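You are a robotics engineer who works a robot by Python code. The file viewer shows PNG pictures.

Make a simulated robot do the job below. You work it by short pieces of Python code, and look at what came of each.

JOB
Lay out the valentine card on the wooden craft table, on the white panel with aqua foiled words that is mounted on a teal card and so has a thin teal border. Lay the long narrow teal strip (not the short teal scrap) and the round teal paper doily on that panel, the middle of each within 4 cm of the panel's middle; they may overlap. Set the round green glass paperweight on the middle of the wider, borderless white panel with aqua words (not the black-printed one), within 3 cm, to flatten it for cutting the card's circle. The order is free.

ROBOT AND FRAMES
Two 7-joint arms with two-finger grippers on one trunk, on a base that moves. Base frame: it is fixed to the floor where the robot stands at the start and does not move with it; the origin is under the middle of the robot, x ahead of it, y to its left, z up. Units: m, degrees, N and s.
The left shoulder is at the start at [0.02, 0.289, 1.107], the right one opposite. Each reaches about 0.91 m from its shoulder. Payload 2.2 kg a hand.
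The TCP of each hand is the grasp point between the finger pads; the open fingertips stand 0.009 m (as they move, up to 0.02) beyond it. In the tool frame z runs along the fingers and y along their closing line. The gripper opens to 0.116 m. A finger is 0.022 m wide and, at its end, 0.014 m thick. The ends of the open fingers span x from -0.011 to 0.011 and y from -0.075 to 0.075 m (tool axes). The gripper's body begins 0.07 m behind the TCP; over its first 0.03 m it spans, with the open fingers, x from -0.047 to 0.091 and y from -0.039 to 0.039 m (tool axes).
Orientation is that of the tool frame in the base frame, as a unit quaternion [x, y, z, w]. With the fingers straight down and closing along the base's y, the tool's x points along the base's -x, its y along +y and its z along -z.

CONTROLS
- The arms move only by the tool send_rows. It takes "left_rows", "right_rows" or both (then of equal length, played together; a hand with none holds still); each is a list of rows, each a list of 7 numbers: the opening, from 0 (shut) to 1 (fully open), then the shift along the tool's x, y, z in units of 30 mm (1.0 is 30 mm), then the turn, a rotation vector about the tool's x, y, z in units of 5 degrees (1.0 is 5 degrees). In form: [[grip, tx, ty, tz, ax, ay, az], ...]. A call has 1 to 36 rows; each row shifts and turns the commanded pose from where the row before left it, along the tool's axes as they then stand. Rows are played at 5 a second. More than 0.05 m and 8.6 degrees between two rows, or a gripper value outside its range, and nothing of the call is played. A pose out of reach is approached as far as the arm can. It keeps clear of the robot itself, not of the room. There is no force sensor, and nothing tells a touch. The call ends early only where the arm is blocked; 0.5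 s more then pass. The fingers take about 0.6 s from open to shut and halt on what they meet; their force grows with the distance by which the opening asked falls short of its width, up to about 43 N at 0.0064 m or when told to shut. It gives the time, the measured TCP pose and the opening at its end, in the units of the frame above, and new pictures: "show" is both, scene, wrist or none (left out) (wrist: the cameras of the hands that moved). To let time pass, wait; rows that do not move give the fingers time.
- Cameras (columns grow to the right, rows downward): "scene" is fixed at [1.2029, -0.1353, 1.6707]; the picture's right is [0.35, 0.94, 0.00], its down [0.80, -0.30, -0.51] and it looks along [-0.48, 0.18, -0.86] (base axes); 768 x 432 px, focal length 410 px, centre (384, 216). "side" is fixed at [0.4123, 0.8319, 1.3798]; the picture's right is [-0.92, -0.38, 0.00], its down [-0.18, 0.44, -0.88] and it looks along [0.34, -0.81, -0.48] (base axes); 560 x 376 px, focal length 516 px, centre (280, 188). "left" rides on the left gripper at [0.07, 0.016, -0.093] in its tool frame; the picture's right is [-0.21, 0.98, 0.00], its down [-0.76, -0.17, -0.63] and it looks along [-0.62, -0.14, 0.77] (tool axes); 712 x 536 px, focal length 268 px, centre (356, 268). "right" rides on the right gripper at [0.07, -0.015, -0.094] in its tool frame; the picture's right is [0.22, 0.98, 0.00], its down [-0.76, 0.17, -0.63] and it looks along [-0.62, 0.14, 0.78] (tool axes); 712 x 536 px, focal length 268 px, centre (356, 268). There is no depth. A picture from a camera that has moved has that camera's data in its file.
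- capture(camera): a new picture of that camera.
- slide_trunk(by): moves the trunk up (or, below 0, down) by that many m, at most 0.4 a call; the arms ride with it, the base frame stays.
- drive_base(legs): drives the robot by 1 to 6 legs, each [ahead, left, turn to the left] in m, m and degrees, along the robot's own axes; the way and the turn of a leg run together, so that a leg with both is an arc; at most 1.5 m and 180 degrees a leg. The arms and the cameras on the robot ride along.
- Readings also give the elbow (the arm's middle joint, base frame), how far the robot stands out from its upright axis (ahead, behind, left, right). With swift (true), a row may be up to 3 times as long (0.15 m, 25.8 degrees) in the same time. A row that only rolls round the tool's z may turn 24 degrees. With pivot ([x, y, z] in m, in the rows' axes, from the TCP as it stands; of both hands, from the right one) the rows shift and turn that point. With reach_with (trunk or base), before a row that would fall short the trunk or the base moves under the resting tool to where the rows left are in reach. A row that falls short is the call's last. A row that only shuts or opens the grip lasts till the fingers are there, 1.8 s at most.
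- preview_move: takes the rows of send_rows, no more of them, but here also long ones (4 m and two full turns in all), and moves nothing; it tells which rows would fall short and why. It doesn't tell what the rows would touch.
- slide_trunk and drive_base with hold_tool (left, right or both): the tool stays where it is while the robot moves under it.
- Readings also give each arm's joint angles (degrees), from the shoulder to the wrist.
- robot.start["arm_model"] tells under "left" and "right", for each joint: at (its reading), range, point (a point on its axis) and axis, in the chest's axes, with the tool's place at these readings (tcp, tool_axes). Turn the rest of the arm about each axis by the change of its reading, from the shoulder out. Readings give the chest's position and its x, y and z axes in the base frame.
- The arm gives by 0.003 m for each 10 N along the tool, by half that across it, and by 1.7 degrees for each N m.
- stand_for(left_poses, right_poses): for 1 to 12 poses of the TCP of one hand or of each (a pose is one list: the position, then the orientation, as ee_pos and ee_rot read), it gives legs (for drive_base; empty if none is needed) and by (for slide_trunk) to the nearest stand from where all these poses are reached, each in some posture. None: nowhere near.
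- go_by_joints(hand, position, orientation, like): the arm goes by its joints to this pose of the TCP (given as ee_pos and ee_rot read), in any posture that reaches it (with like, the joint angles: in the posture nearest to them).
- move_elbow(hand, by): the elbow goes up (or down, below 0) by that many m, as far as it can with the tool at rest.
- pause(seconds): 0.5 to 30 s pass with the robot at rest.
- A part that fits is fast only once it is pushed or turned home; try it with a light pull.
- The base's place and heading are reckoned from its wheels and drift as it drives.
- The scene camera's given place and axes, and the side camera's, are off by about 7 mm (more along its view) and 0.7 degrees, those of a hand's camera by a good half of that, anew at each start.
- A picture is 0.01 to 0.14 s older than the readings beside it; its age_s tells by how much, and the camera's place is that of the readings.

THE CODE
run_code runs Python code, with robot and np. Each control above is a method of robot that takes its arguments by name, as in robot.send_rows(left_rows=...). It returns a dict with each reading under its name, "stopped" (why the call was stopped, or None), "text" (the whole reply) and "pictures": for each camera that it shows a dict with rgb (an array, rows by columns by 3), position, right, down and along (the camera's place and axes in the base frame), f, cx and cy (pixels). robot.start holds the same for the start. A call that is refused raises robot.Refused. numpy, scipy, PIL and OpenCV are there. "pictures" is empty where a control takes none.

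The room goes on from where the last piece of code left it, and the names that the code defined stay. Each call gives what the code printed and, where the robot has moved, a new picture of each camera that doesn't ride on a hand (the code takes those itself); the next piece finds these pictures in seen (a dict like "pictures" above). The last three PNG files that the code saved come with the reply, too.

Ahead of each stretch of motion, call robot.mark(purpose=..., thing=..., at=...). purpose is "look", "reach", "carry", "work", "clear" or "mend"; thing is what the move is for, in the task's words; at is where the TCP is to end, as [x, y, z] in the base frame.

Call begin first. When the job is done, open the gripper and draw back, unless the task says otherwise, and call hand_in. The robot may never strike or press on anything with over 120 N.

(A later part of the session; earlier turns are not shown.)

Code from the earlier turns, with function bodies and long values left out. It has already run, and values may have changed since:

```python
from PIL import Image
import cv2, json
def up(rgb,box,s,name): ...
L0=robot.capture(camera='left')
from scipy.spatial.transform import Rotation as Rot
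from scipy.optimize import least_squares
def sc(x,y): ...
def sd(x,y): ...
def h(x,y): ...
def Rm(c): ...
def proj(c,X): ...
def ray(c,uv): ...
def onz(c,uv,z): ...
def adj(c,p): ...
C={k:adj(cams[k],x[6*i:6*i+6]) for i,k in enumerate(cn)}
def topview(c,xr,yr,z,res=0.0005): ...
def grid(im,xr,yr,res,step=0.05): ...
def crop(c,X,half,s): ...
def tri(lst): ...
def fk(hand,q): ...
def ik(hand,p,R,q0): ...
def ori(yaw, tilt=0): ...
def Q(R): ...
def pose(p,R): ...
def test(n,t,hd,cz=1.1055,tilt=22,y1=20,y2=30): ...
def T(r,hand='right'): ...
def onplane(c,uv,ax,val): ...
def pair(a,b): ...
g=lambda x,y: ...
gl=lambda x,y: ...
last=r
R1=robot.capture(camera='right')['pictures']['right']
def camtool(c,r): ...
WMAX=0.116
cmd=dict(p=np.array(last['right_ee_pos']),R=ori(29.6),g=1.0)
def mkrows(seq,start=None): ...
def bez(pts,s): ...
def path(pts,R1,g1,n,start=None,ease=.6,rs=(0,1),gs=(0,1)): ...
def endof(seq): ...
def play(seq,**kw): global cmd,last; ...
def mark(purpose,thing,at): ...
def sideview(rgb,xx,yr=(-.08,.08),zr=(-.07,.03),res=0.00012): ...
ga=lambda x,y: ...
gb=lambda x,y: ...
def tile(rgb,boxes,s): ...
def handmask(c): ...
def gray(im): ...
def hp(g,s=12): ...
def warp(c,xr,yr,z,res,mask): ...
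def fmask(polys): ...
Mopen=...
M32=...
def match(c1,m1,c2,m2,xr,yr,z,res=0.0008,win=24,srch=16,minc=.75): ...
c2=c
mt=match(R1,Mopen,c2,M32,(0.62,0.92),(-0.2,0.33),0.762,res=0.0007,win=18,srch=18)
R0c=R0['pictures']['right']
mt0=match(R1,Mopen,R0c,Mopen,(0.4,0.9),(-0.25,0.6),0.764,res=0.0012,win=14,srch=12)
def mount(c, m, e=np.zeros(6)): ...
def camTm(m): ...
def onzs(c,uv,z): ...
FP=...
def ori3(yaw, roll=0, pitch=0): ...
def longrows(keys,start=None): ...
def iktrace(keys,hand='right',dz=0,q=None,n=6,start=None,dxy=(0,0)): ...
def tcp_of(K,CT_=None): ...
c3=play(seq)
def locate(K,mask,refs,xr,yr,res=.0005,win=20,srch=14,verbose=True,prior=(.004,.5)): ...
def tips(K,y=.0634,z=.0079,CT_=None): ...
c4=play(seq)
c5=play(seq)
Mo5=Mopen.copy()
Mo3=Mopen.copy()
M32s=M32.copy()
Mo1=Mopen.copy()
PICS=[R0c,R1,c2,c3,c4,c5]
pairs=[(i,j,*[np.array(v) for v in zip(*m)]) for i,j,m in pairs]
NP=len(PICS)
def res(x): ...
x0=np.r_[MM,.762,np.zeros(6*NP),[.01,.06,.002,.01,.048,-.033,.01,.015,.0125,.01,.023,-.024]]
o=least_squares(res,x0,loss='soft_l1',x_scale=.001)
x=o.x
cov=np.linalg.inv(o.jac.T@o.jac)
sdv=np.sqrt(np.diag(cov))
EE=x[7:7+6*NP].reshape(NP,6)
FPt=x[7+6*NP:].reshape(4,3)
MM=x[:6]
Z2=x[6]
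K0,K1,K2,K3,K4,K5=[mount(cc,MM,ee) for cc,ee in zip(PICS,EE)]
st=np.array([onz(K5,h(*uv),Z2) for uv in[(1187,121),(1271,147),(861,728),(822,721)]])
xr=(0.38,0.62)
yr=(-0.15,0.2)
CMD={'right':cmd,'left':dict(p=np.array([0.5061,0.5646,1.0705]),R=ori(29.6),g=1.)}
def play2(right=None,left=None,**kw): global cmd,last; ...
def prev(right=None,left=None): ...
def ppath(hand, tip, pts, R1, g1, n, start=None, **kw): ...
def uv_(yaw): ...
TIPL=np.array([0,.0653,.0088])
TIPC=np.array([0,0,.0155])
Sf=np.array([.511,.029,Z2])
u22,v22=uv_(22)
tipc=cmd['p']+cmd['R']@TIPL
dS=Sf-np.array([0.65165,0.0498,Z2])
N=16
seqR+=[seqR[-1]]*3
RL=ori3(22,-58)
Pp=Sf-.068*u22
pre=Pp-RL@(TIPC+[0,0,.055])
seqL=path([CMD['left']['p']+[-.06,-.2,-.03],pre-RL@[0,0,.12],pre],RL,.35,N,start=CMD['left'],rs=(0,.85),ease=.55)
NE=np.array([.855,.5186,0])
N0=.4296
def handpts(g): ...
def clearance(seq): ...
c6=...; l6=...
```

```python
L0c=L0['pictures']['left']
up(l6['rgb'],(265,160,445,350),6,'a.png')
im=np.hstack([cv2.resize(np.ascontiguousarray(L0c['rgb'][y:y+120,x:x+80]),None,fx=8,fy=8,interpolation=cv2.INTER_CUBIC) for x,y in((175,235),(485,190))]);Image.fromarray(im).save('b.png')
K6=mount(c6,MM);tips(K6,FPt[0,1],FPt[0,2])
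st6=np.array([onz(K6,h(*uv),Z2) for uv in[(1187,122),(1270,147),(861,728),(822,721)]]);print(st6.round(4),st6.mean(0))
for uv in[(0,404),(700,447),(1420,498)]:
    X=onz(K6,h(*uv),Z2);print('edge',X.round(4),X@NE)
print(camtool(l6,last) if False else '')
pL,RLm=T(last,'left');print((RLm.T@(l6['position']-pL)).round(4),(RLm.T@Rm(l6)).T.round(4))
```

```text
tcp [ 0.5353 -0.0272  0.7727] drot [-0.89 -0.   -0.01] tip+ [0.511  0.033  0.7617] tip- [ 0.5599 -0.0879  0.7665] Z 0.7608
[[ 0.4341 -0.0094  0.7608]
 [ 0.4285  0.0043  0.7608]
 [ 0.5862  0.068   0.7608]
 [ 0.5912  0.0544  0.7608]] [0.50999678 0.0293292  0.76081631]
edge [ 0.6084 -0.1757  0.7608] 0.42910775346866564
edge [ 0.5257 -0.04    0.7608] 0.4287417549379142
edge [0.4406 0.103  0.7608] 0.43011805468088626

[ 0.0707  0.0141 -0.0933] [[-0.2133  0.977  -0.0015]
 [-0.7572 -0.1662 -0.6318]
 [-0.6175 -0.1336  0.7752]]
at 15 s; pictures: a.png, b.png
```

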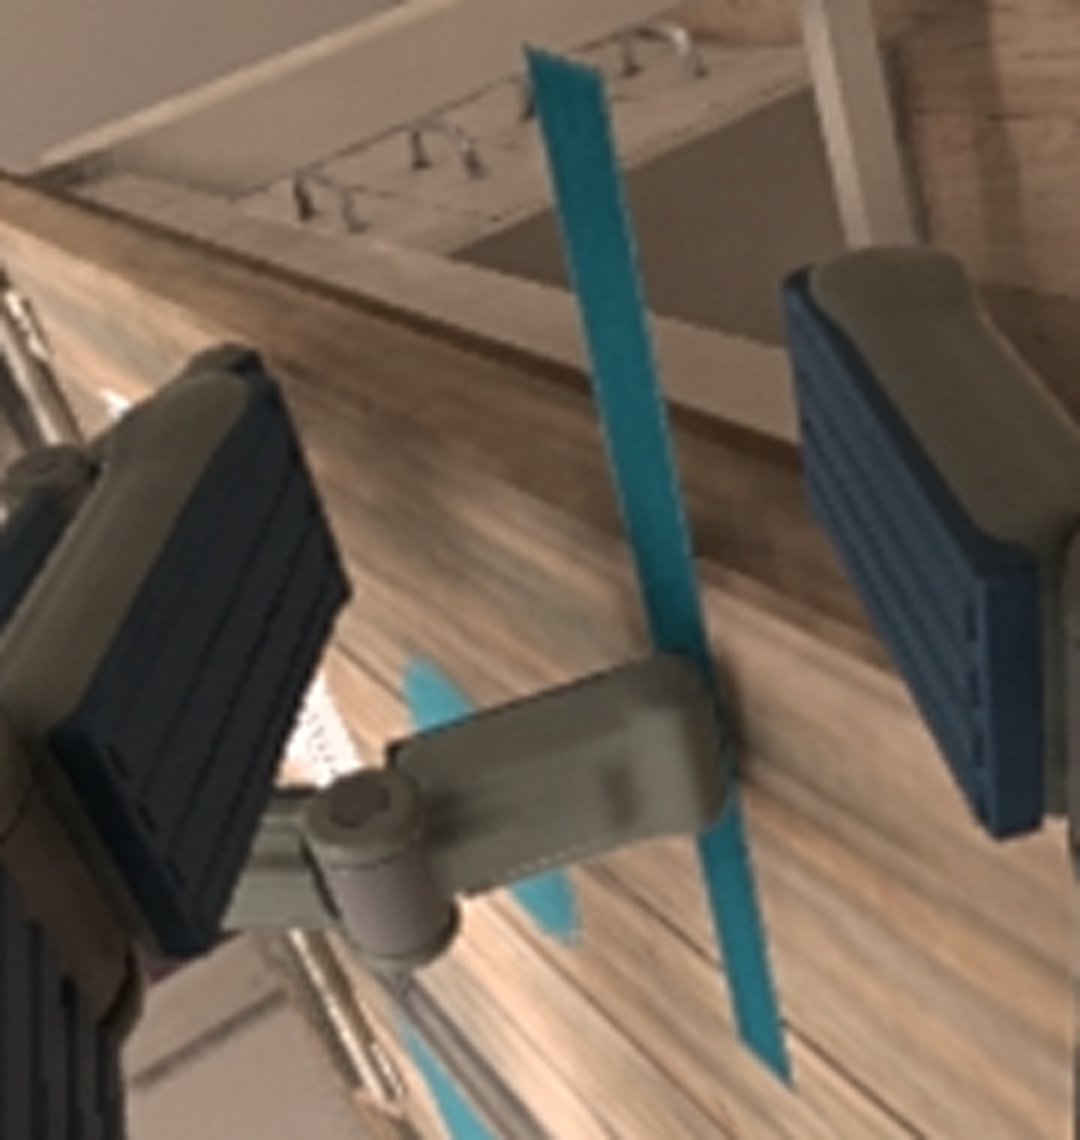

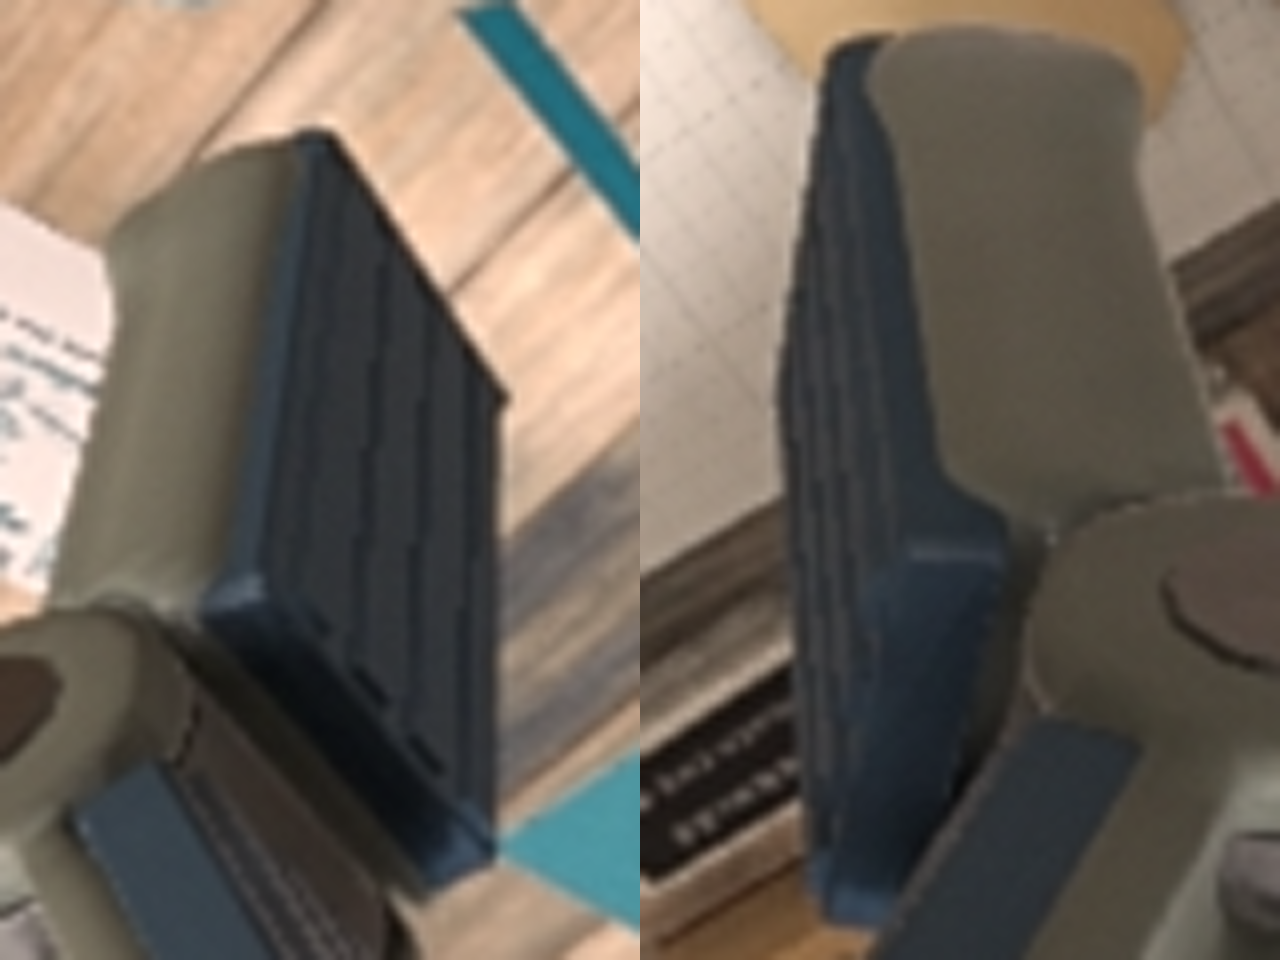

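```python
camL=dict(position=np.array([0.070,0.0155,-0.0935]),right=np.array([-.2133,.977,-.001]),down=np.array([-.7573,-.1655,-.6318]),along=np.array([-.6173,-.1342,.7752]),f=268.,cx=356.,cy=268.)
def camm(c0,m):
    o=dict(c0);o['position']=c0['position']+m[:3];o['right'],o['down'],o['along']=(Rot.from_rotvec(m[3:]).as_matrix()@Rm(c0)).T;return o
def mountL(c,m,e=np.zeros(6)):
    Rt=Rm(c)@Rm(camL).T
    R=Rot.from_rotvec(e[3:]).as_matrix()@Rt@Rot.from_rotvec(m[3:]).as_matrix()@Rm(camL)
    o=dict(c);o['position']=c['position']+Rt@m[:3]+e[:3];o['right'],o['down'],o['along']=R.T;return o
fa=lambda x,y:np.array([175+x/8,235+y/8]);fb=lambda x,y:np.array([485+(x-640)/8,190+y/8]);fc=lambda x,y:np.array([265+x/6,160+y/6])
FL=[(fb(828,55),fb(780,390),fa(328,133),fa(508,398)),(fb(908,548),fb(815,885),fa(262,588),fa(495,850)),(fc(785,283),fc(807,500),fc(272,378),fc(352,592)),(fc(985,578),fc(988,828),fc(75,735),fc(212,940))]
so=np.array([fc(526,46),fc(600,70),fc(794,1091),fc(742,1040)])
def res(x):
    m=x[:6];e=x[6:12];fp=np.vstack([FPt[:2],x[12:18].reshape(2,3)]);ct=camm(camL,m);r=[]
    for (hw,y,zz),o in zip(fp,FL):
        r.append(((proj(ct,np.array([[hw,y,zz],[-hw,y,zz],[hw,-y,zz],[-hw,-y,zz]]))-np.array(o))/.8).ravel())
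    k=mountL(l6,m,e);r.append(((proj(k,st6)-so)/.5).ravel())
    r+=[m[:3]/.003,m[3:]/np.radians(.28),e[:3]/.002,e[3:]/np.radians(.2),(fp[2]-[.0108,.0197,.0186])/.0005]
    return np.concatenate(r)
o=least_squares(res,np.r_[np.zeros(12),FPt[2],FPt[3]],x_scale=.001);x=o.x
print(x[:3].round(4),np.degrees(x[3:6]).round(2),x[6:9].round(4),np.degrees(x[9:12]).round(2),x[12:].round(4),o.fun.round(1))
ML=x[:6];CL=camm(camL,ML);KL6=mountL(l6,ML,x[6:12]);pl,Rl=tcp_of(KL6,CL)
print('left tcp',pl,'off',pl-CMD['left']['p'],Rot.from_matrix(RL.T@Rl).as_rotvec(degrees=True))
print('strip in tool',((st6-pl)@Rl).round(4))
```

```text
[-0.0011 -0.0015 -0.0005] [-0.2  -0.09 -0.13] [ 0.0012 -0.0014 -0.0009] [-0.11  0.25 -0.  ] [ 0.0106  0.0202  0.0185  0.0103  0.027  -0.021 ] [ 0.1 -2.1 -0.9  1.2 -0.3 -0.5 -0.2  0.2 -1.4 -1.6  1.1  3.8  0.5 -1.4
  0.   0.9 -1.1 -0.6  0.6  1.1  0.4  0.3 -0.4 -1.  -0.7  0.   1.6 -0.1
  2.5 -1.1 -1.9  1.3 -0.8 -0.1  0.2  0.5  0.9  0.6 -0.  -1.4 -0.4 -0.5
 -0.2 -0.7 -0.3 -0.5  0.6 -0.7 -0.4 -0.6  1.2 -0.  -0.5  0.9 -0.2]
left tcp [0.42188098 0.0559164  0.80198938] off [-0.00367377 -0.00304425  0.00381376] [-0.05287431  0.39400484 -0.11205465]
strip in tool [[ 0.0126  0.0003  0.0772]
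 [ 0.0127  0.0082  0.0646]
 [-0.1573  0.0079  0.0634]
 [-0.1569  0.0002  0.0757]]
at 15 s; pictures: none, as the robot has not moved
```

```python
d=Rl@(np.array([-.004,.0033,.072])-TIPC)+[0,0,.001]
tgt=CMD['left']['p']+d
seqL=path([tgt],RL,.27,5,start=CMD['left'],ease=.8)
seqL+=[(tgt,RL,.12),(tgt,RL,0.),(tgt,RL,0.)]
print(clearance(seqL));prev(left=seqL)
mark('reach','long narrow teal strip',tgt)
c7,l7=play2(left=seqL)
up(c7['rgb'],(356,0,712,380),3,'a.png');up(l7['rgb'],(230,130,500,400),4,'b.png')
```

```text
[0.019 0.018 0.019 0.014 0.01  0.01  0.01  0.01 ]
every row is in reach
t 17.4 stopped None chest [0.168, 0.0463, 1.1065]
  right cmd [ 0.5382 -0.0276  0.769 ] meas [ 0.5351 -0.0279  0.7722] drot [-0.91  0.06  0.1 ] w 0.1144 asked 0.116 [131.2, -12.3, 5.3, 140.3, -12.3, 9.7, 32.5]
  left cmd [0.4462 0.0175 0.7664] meas [0.4441 0.0171 0.7695] drot [ 0.37  0.24 -0.06] w 0.0005 asked 0.0 [79.9, 4.5, 58.4, 115.9, 2.8, 21.0, -17.8]
at 17 s; pictures: scene, side, a.png, b.png
```

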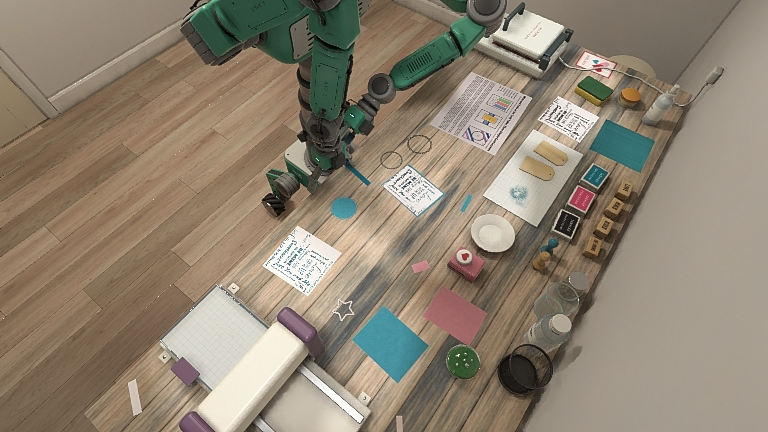

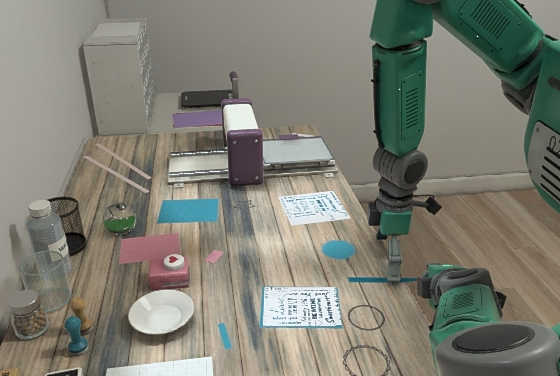

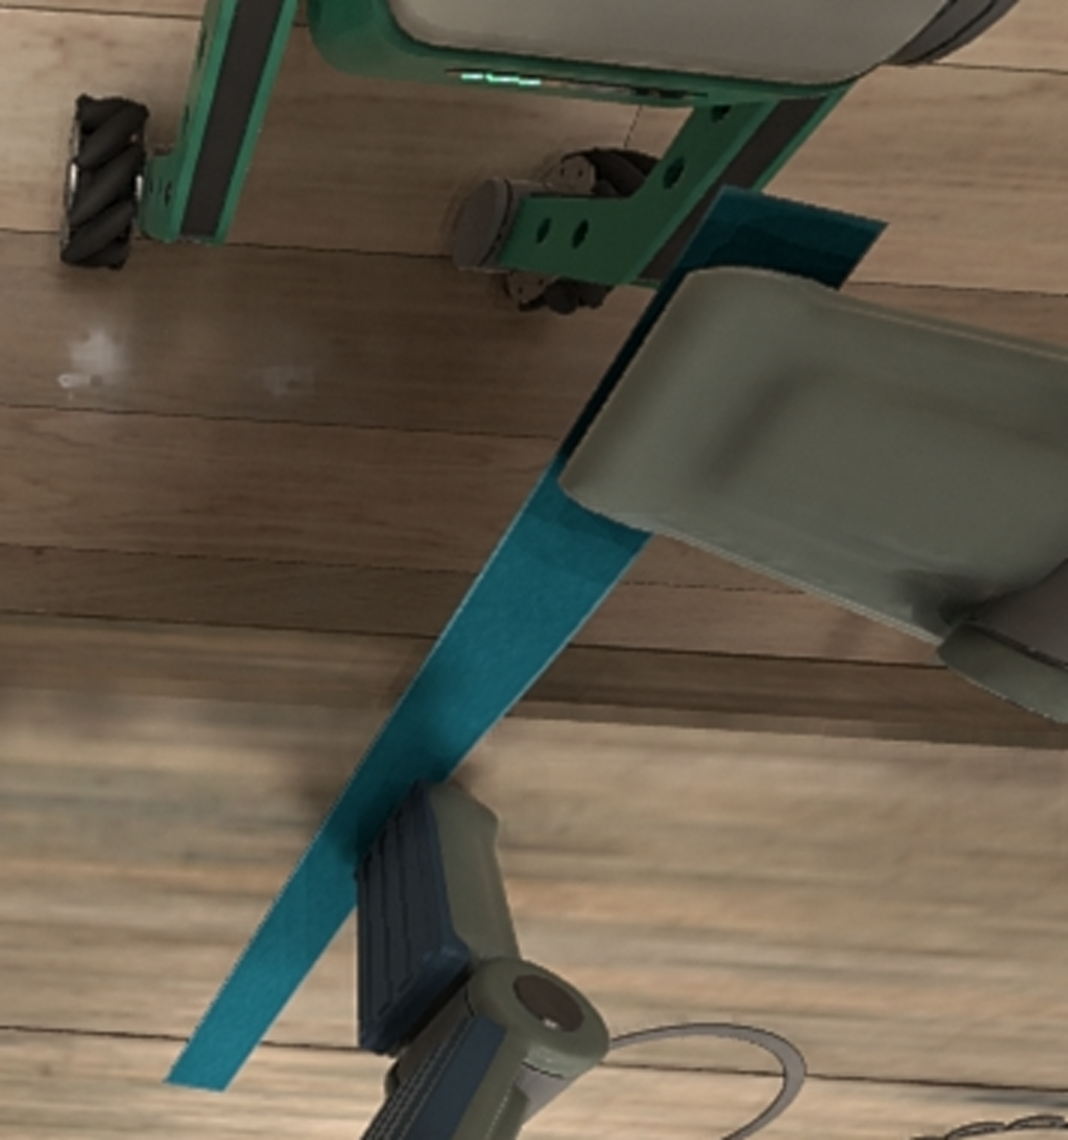

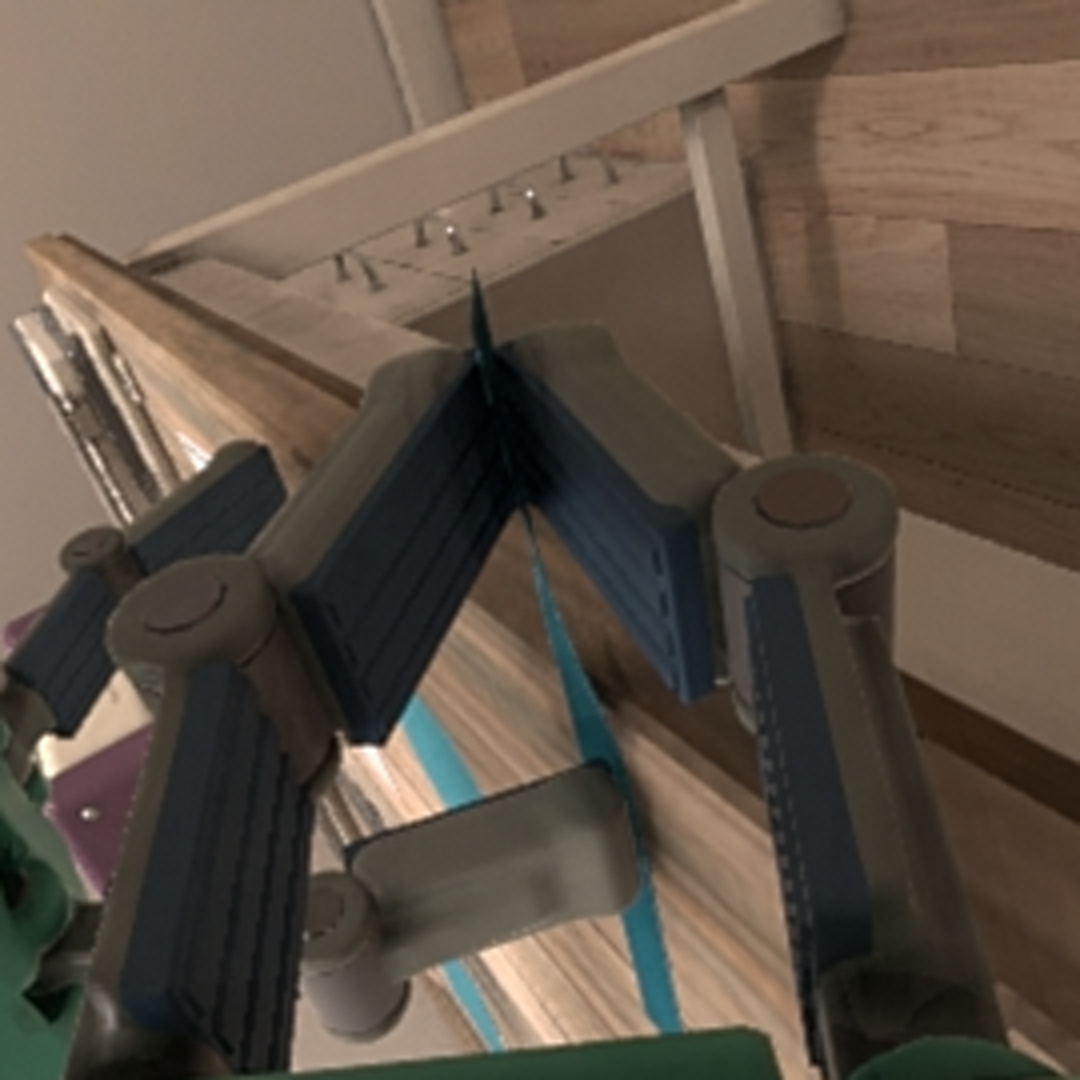

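```python
DO=np.array([.6368,-.0262,Z2]);u31,v31=uv_(31.2)
RD31=ori3(31.2,-3)
OFFR=np.array([-.003,-.0005,.0015])   # reached minus commanded, in free air
padD=DO+.017*u31-.004*v31
tipc=CMD['right']['p']+CMD['right']['R']@TIPL
seqR=ppath('right',TIPL,[tipc+[0,0,.04],tipc+[.03,-.06,.06],padD+[0,0,.04]-OFFR,padD+[0,0,.014]-OFFR],RD31,1.,9,ease=.7)
s0=CMD['left']
seqL=[(s0['p'],s0['R'],0.)]*3+path([s0['p']+[0,0,.035],s0['p']+[.035,.03,.06]],ori3(22,-50),0.,6,start=s0,ease=.8)
print(clearance(seqL));prev(seqR,seqL)
mark('carry','long narrow teal strip',seqL[-1][0])
c8,l8=play2(seqR,seqL)
up(c8['rgb'],(0,0,712,536),2,'a.png');up(l8['rgb'],(0,0,712,536),2,'b.png')
```

```text
[0.01  0.01  0.01  0.018 0.02  0.026 0.033 0.041 0.045]
every row is in reach
t 20.3 stopped None chest [0.1682, 0.0455, 1.1051]
  right cmd [ 0.69   -0.0757  0.7855] meas [ 0.6886 -0.0776  0.7853] drot [ 0.23 -0.05  0.21] w 0.1144 asked 0.116 [131.9, 8.4, -5.4, 122.5, -30.6, -9.2, 18.9]
  left cmd [0.4812 0.0475 0.8264] meas [0.4787 0.0474 0.829 ] drot [ 0.24  0.1  -0.07] w 0.0005 asked 0.0 [101.1, 0.8, 55.9, 117.5, 17.8, 14.7, -13.0]
at 20 s; pictures: scene, side, a.png, b.png
```

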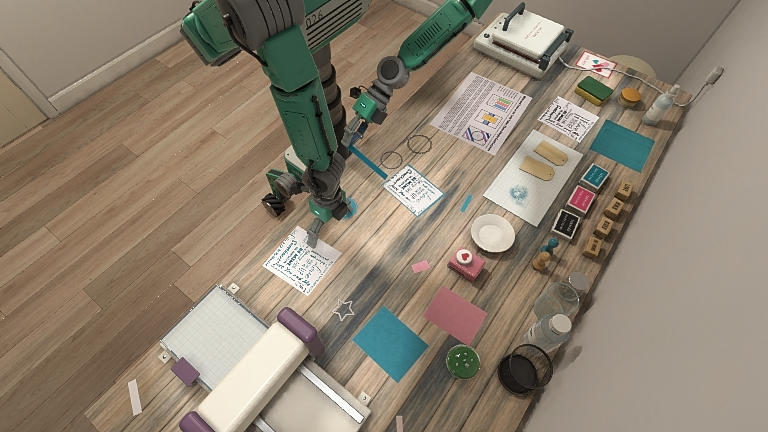

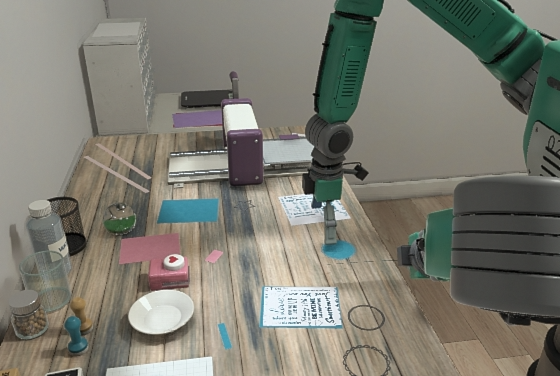

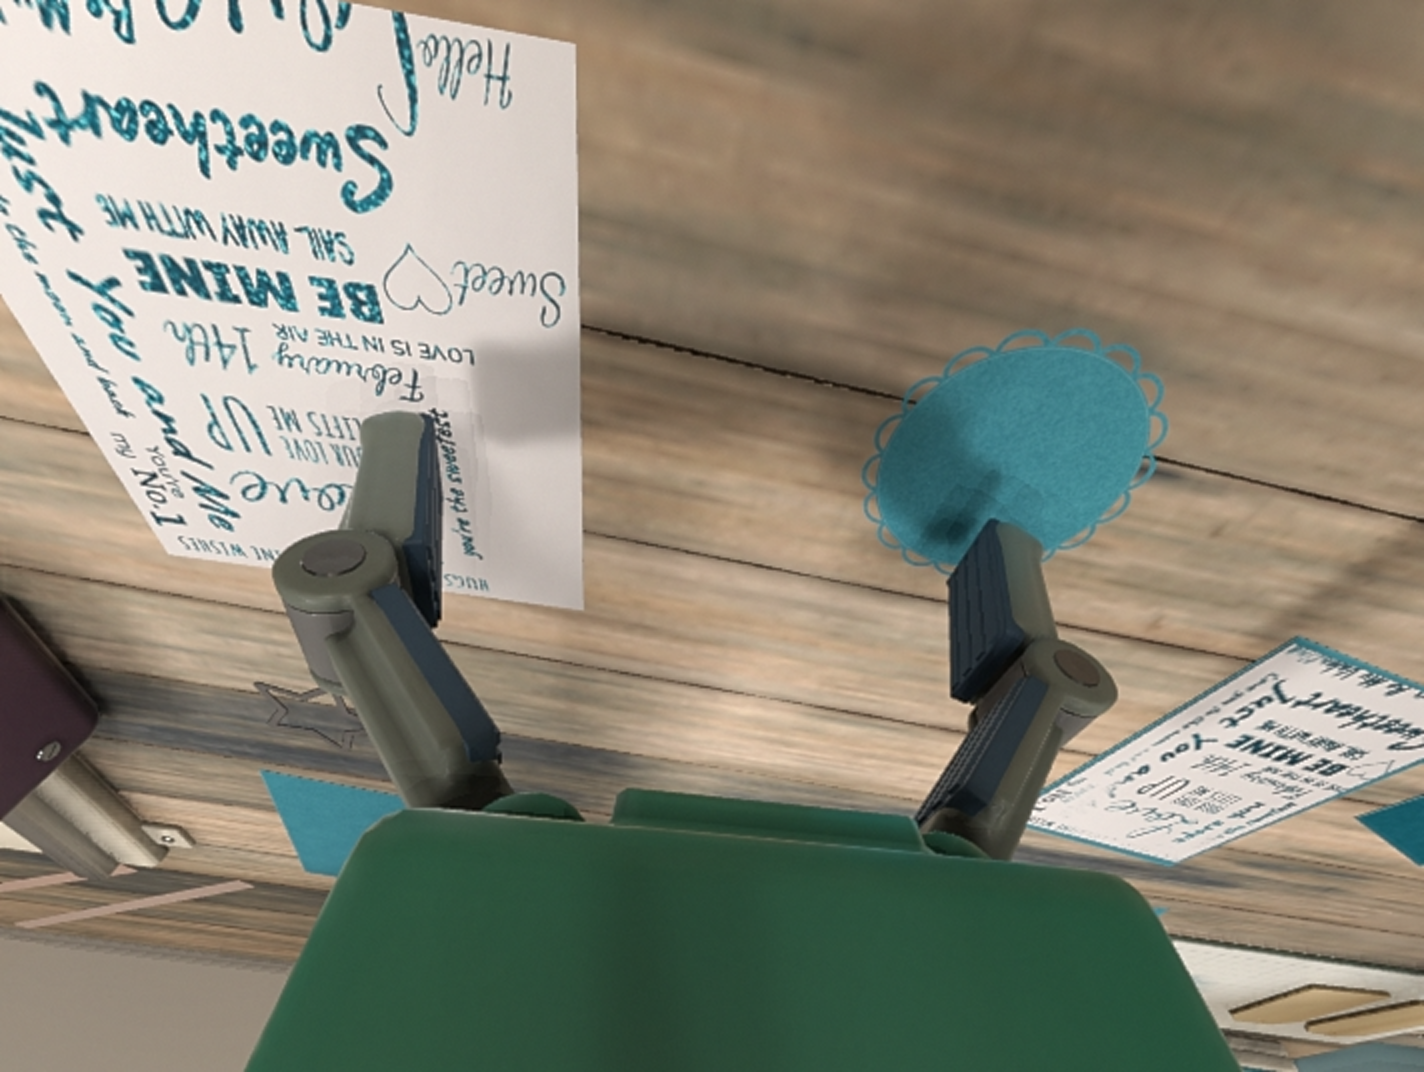

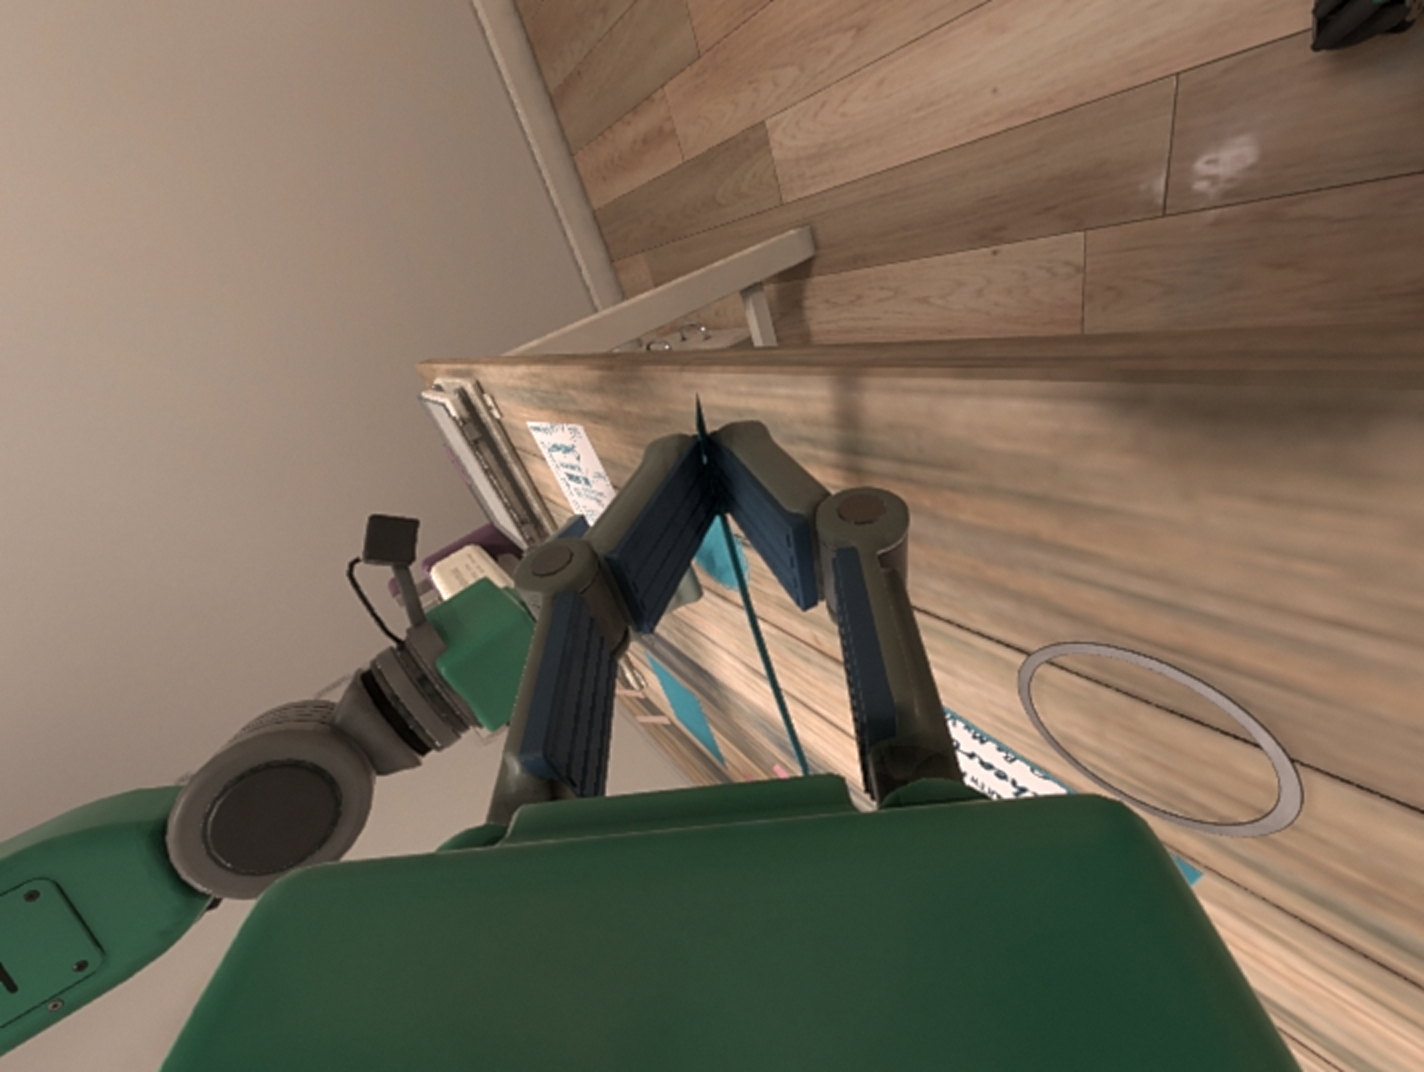

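```python
PB=np.array([.650,.167,Z2])
OFFL=np.array([-.003,-.0015,.003])
RP=ori3(22,-9)
EDGE=np.array([0,-.001,.021])
edgeT=PB+.007*v22+(.008-.0685)*u22
tg=edgeT+[0,0,.022]-RP@EDGE-OFFL
s0=CMD['left']
seqL=path([s0['p']+[.05,.04,.02],tg+[0,0,.035],tg],RP,0.,8,start=s0,ease=.7,rs=(0,.9))
print(tg,clearance(seqL));prev(left=seqL)
```

```text
[0.59268251 0.15628827 0.80040133] [0.048 0.051 0.054 0.054 0.051 0.044 0.031 0.02 ]
every row is in reach
at 20 s; pictures: scene, side
```

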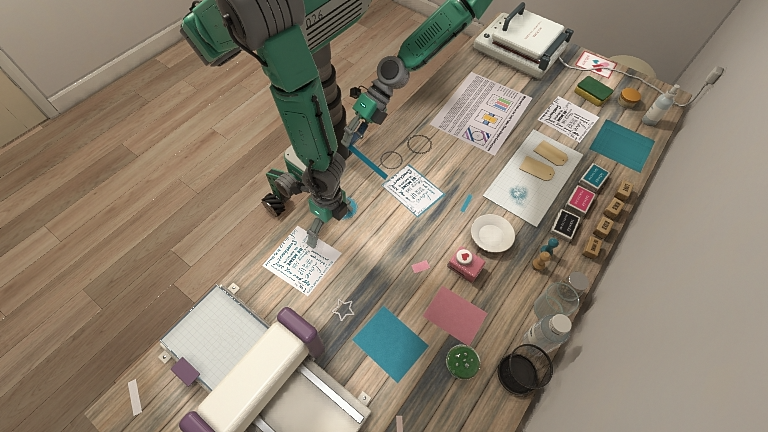

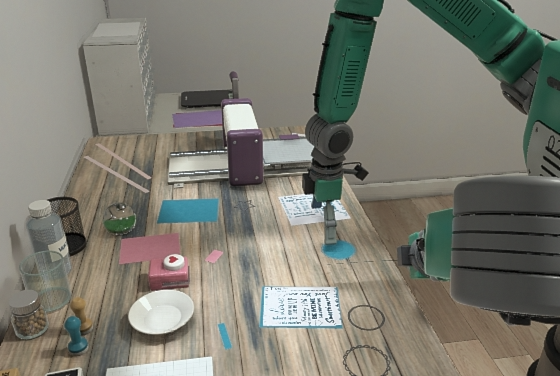

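```python
mark('carry','long narrow teal strip',edgeT-RP@EDGE)
c9,l9=play2(left=seqL)
up(c9['rgb'],(400,200,712,480),4,'a.png');up(l9['rgb'],(0,0,712,536),2,'b.png')
```

```text
t 23.4 stopped None chest [0.1691, 0.0438, 1.1034]
  right cmd [ 0.69   -0.0757  0.7855] meas [ 0.6885 -0.0777  0.7854] drot [ 0.12 -0.08  0.21] w 0.1139 asked 0.116 [132.4, 8.8, -5.2, 122.8, -32.6, -9.7, 20.7]
  left cmd [0.5927 0.1563 0.8004] meas [0.5906 0.1559 0.802 ] drot [0.04 0.37 0.12] w 0.0005 asked 0.0 [102.0, -7.1, 60.9, 85.7, 108.5, 52.4, -103.4]
at 25 s; pictures: scene, side, a.png, b.png
```

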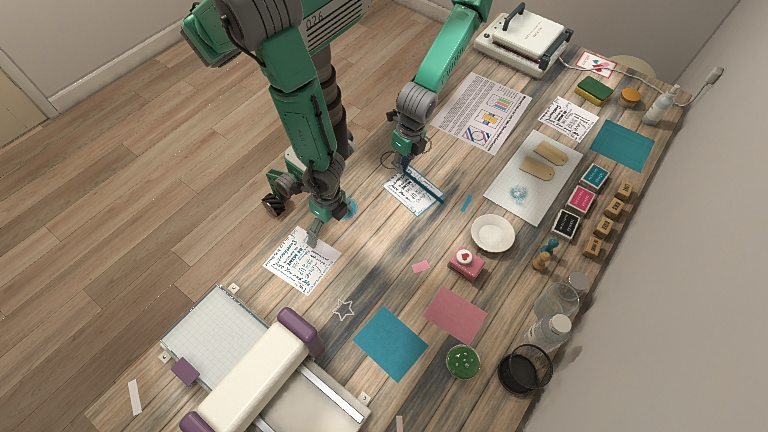

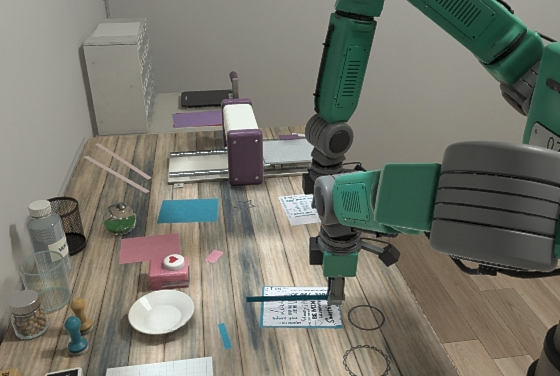

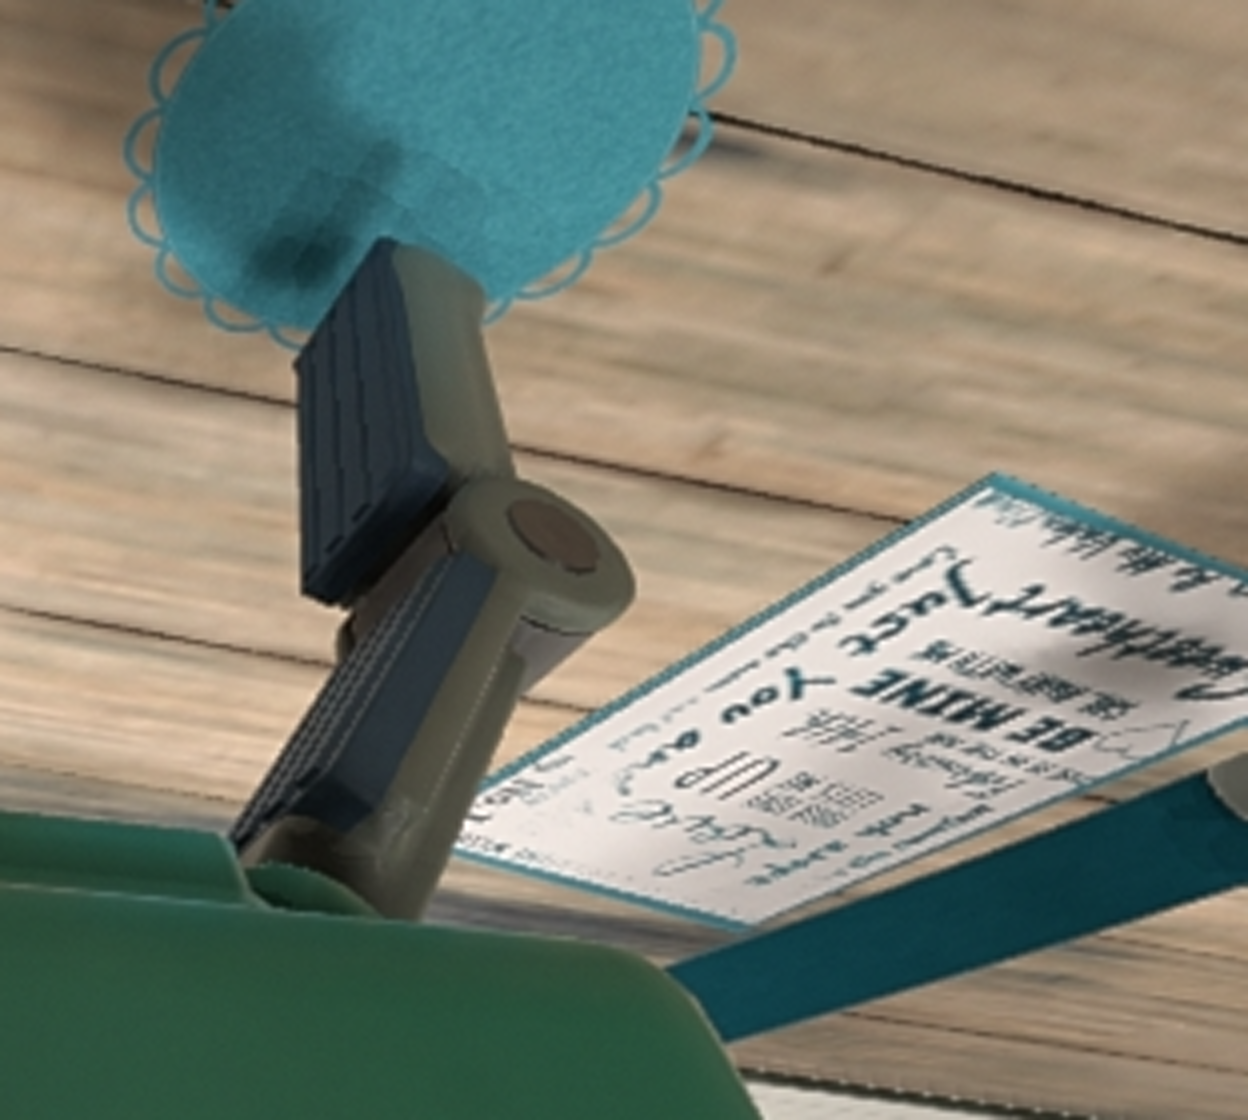

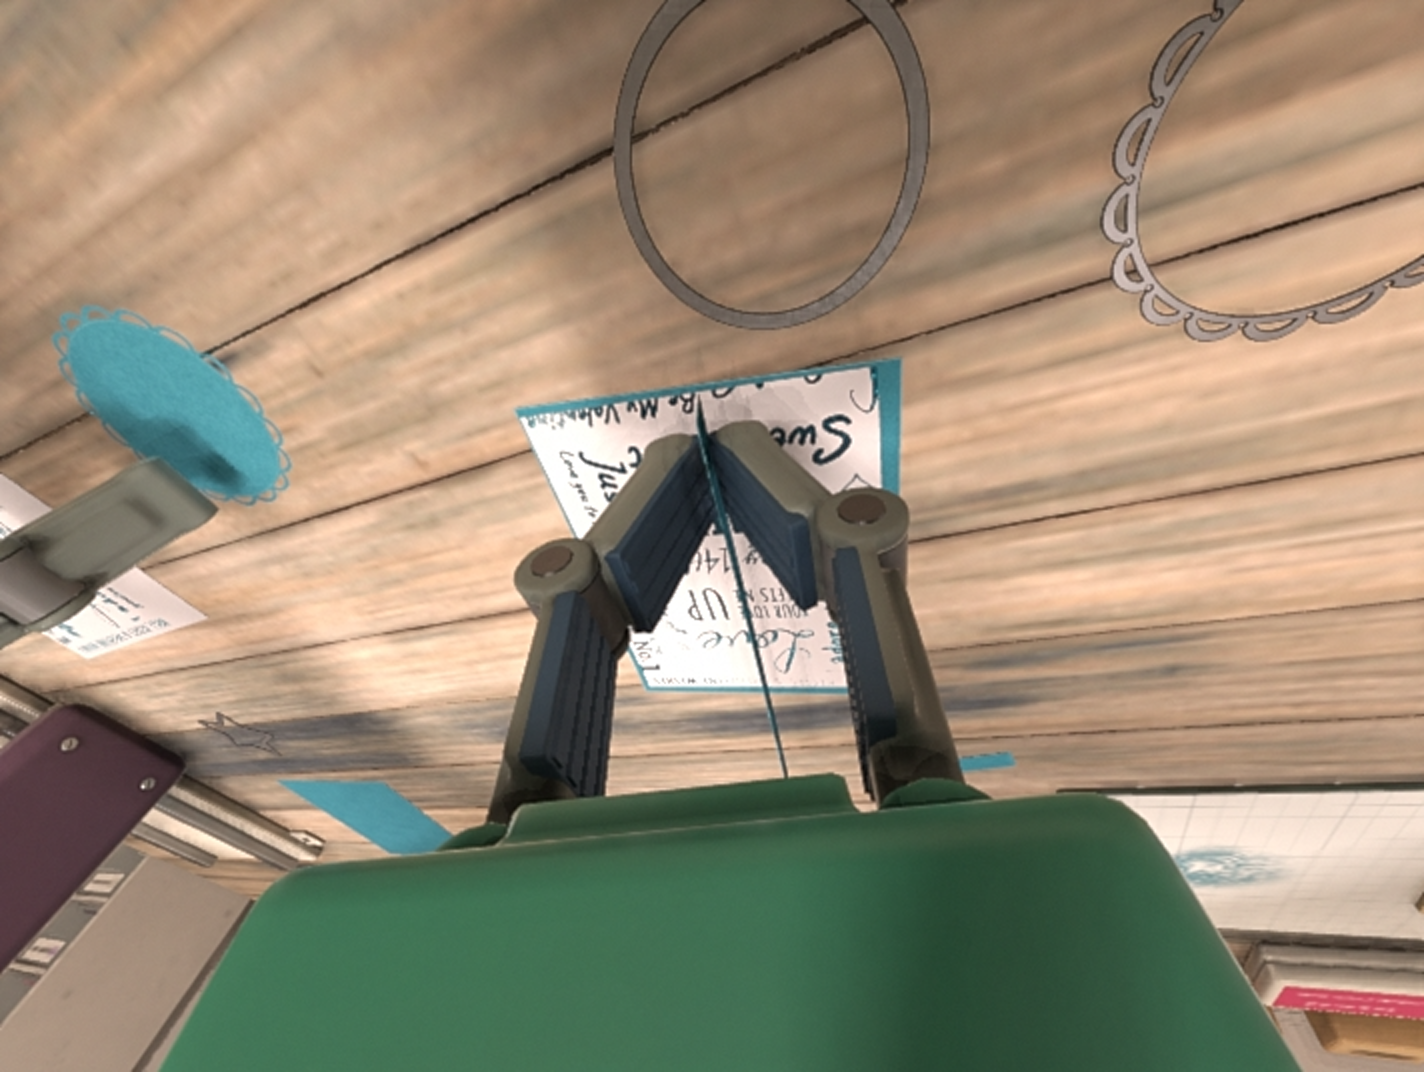

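```python
cornersW=dict(A=onz(K1,h(773,309),Z2),B=onz(K1,h(712,457),Z2),C=onz(K1,h(601,420),Z2),D=onz(K1,h(643,260),Z2))
KL9=mountL(l9,ML)
for n,uv in dict(A=(902,358),D=(515,409),C=(646,690)).items(): print(n,onz(KL9,h(*uv),Z2).round(4),cornersW[n].round(4))
ML9=np.full((536,712),255,np.uint8);ML9[385:]=0
cv2.fillPoly(ML9,[np.array([(345,190),(390,205),(460,245),(490,400),(235,400),(250,275),(320,212)],np.int32),np.array([(0,240),(85,222),(115,255),(50,320),(0,335)],np.int32)],0)
KL9=locate(KL9,ML9,[(K1,Mo1)],(.5,.8),(-.05,.35),res=.0006,win=18,srch=14)
pl,Rl=tcp_of(KL9,CL);print(pl,pl-CMD['left']['p'],'edge',pl+Rl@EDGE,'want',edgeT)
K9=mount(c9,MM);tips(K9,FPt[0,1],FPt[0,2])
up(seen['side']['rgb'],(230,270,370,340),9,'a.png')
print(tri([(C['scene'],(444,200.5)),(C['side'],(247,299))]))
```

```text
A [0.5638 0.1932 0.7608] [0.5635 0.1885 0.7608]
D [0.6031 0.092  0.7608] [0.6037 0.0914 0.7608]
C [0.7365 0.1429 0.7608] [0.7327 0.1423 0.7608]
n 98 shift [ 1.92 -2.24 -1.96] [-0.15  0.21  0.25] rms 3.88 sd [0.13 0.12 0.1 ]
[0.59146851 0.15444892 0.80178408] [-0.001214   -0.00183935  0.00138275] edge [0.5929225  0.15036771 0.78120616] want [0.59128313 0.15082659 0.76081631]
tcp [ 0.6881 -0.0779  0.7849] drot [0.16 0.01 0.09] tip+ [ 0.6547 -0.0225  0.7727] tip- [ 0.722  -0.134   0.7799] Z 0.7608
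(array([0.72799115, 0.22251391, 0.79629416]), [array([0.32, 0.21]), array([ 0.57, -0.16])])
at 25 s; pictures: a.png
```

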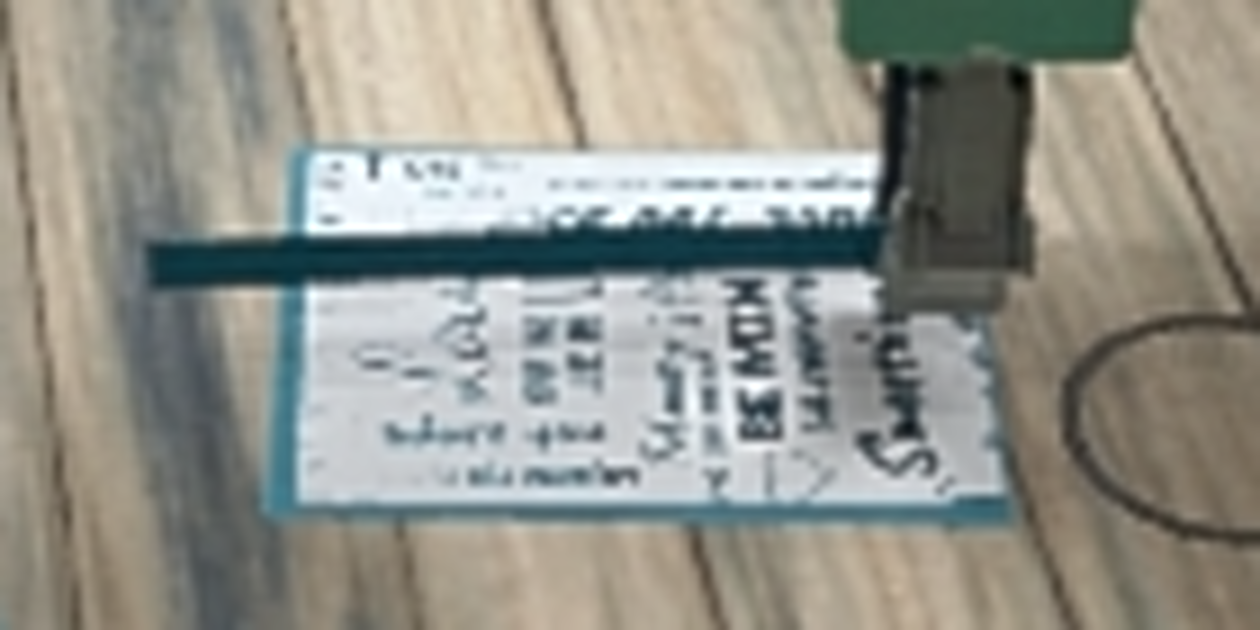

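```python
s0=CMD['left'];tg=s0['p']+[0,0,-.015]
seqL=path([tg],RP,0.,3,start=s0,ease=.8)+[(tg,RP,0.),(tg,RP,.33)]
mark('carry','long narrow teal strip',tg)
play2(left=seqL)
s0=CMD['left']
seqL=path([s0['p']+[0,0,.03],s0['p']+[-.03,-.012,.055]],ori3(24,-18),.35,4,start=s0,ease=.7)
mark('clear','long narrow teal strip',seqL[-1][0])
c10,l10=play2(left=seqL)
up(l10['rgb'],(0,0,712,536),2,'b.png');up(seen['scene']['rgb'],(360,140,470,230),8,'a.png')
```

```text
t 27.1 stopped None chest [0.1692, 0.0439, 1.1034]
  right cmd [ 0.69   -0.0757  0.7855] meas [ 0.6886 -0.0777  0.7853] drot [0.2  0.06 0.21] w 0.1142 asked 0.116 [132.4, 8.8, -5.2, 122.8, -32.6, -9.7, 20.7]
  left cmd [0.5927 0.1563 0.7854] meas [0.5913 0.1563 0.7868] drot [-0.09  0.45 -0.  ] w 0.0367 asked 0.0383 [100.4, -7.5, 60.0, 84.7, 107.7, 51.6, -103.6]
t 28.4 stopped None chest [0.1703, 0.044, 1.1057]
  right cmd [ 0.69   -0.0757  0.7855] meas [ 0.6886 -0.0777  0.7852] drot [0.2  0.06 0.21] w 0.1137 asked 0.116 [131.9, 8.8, -5.2, 122.6, -32.7, -9.4, 20.8]
  left cmd [0.5627 0.1443 0.8404] meas [0.5611 0.1443 0.8413] drot [-0.29  0.28  0.24] w 0.0397 asked 0.0406 [105.9, -0.6, 63.3, 98.1, 105.5, 44.3, -95.4]
at 28 s; pictures: scene, side, b.png, a.png
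```

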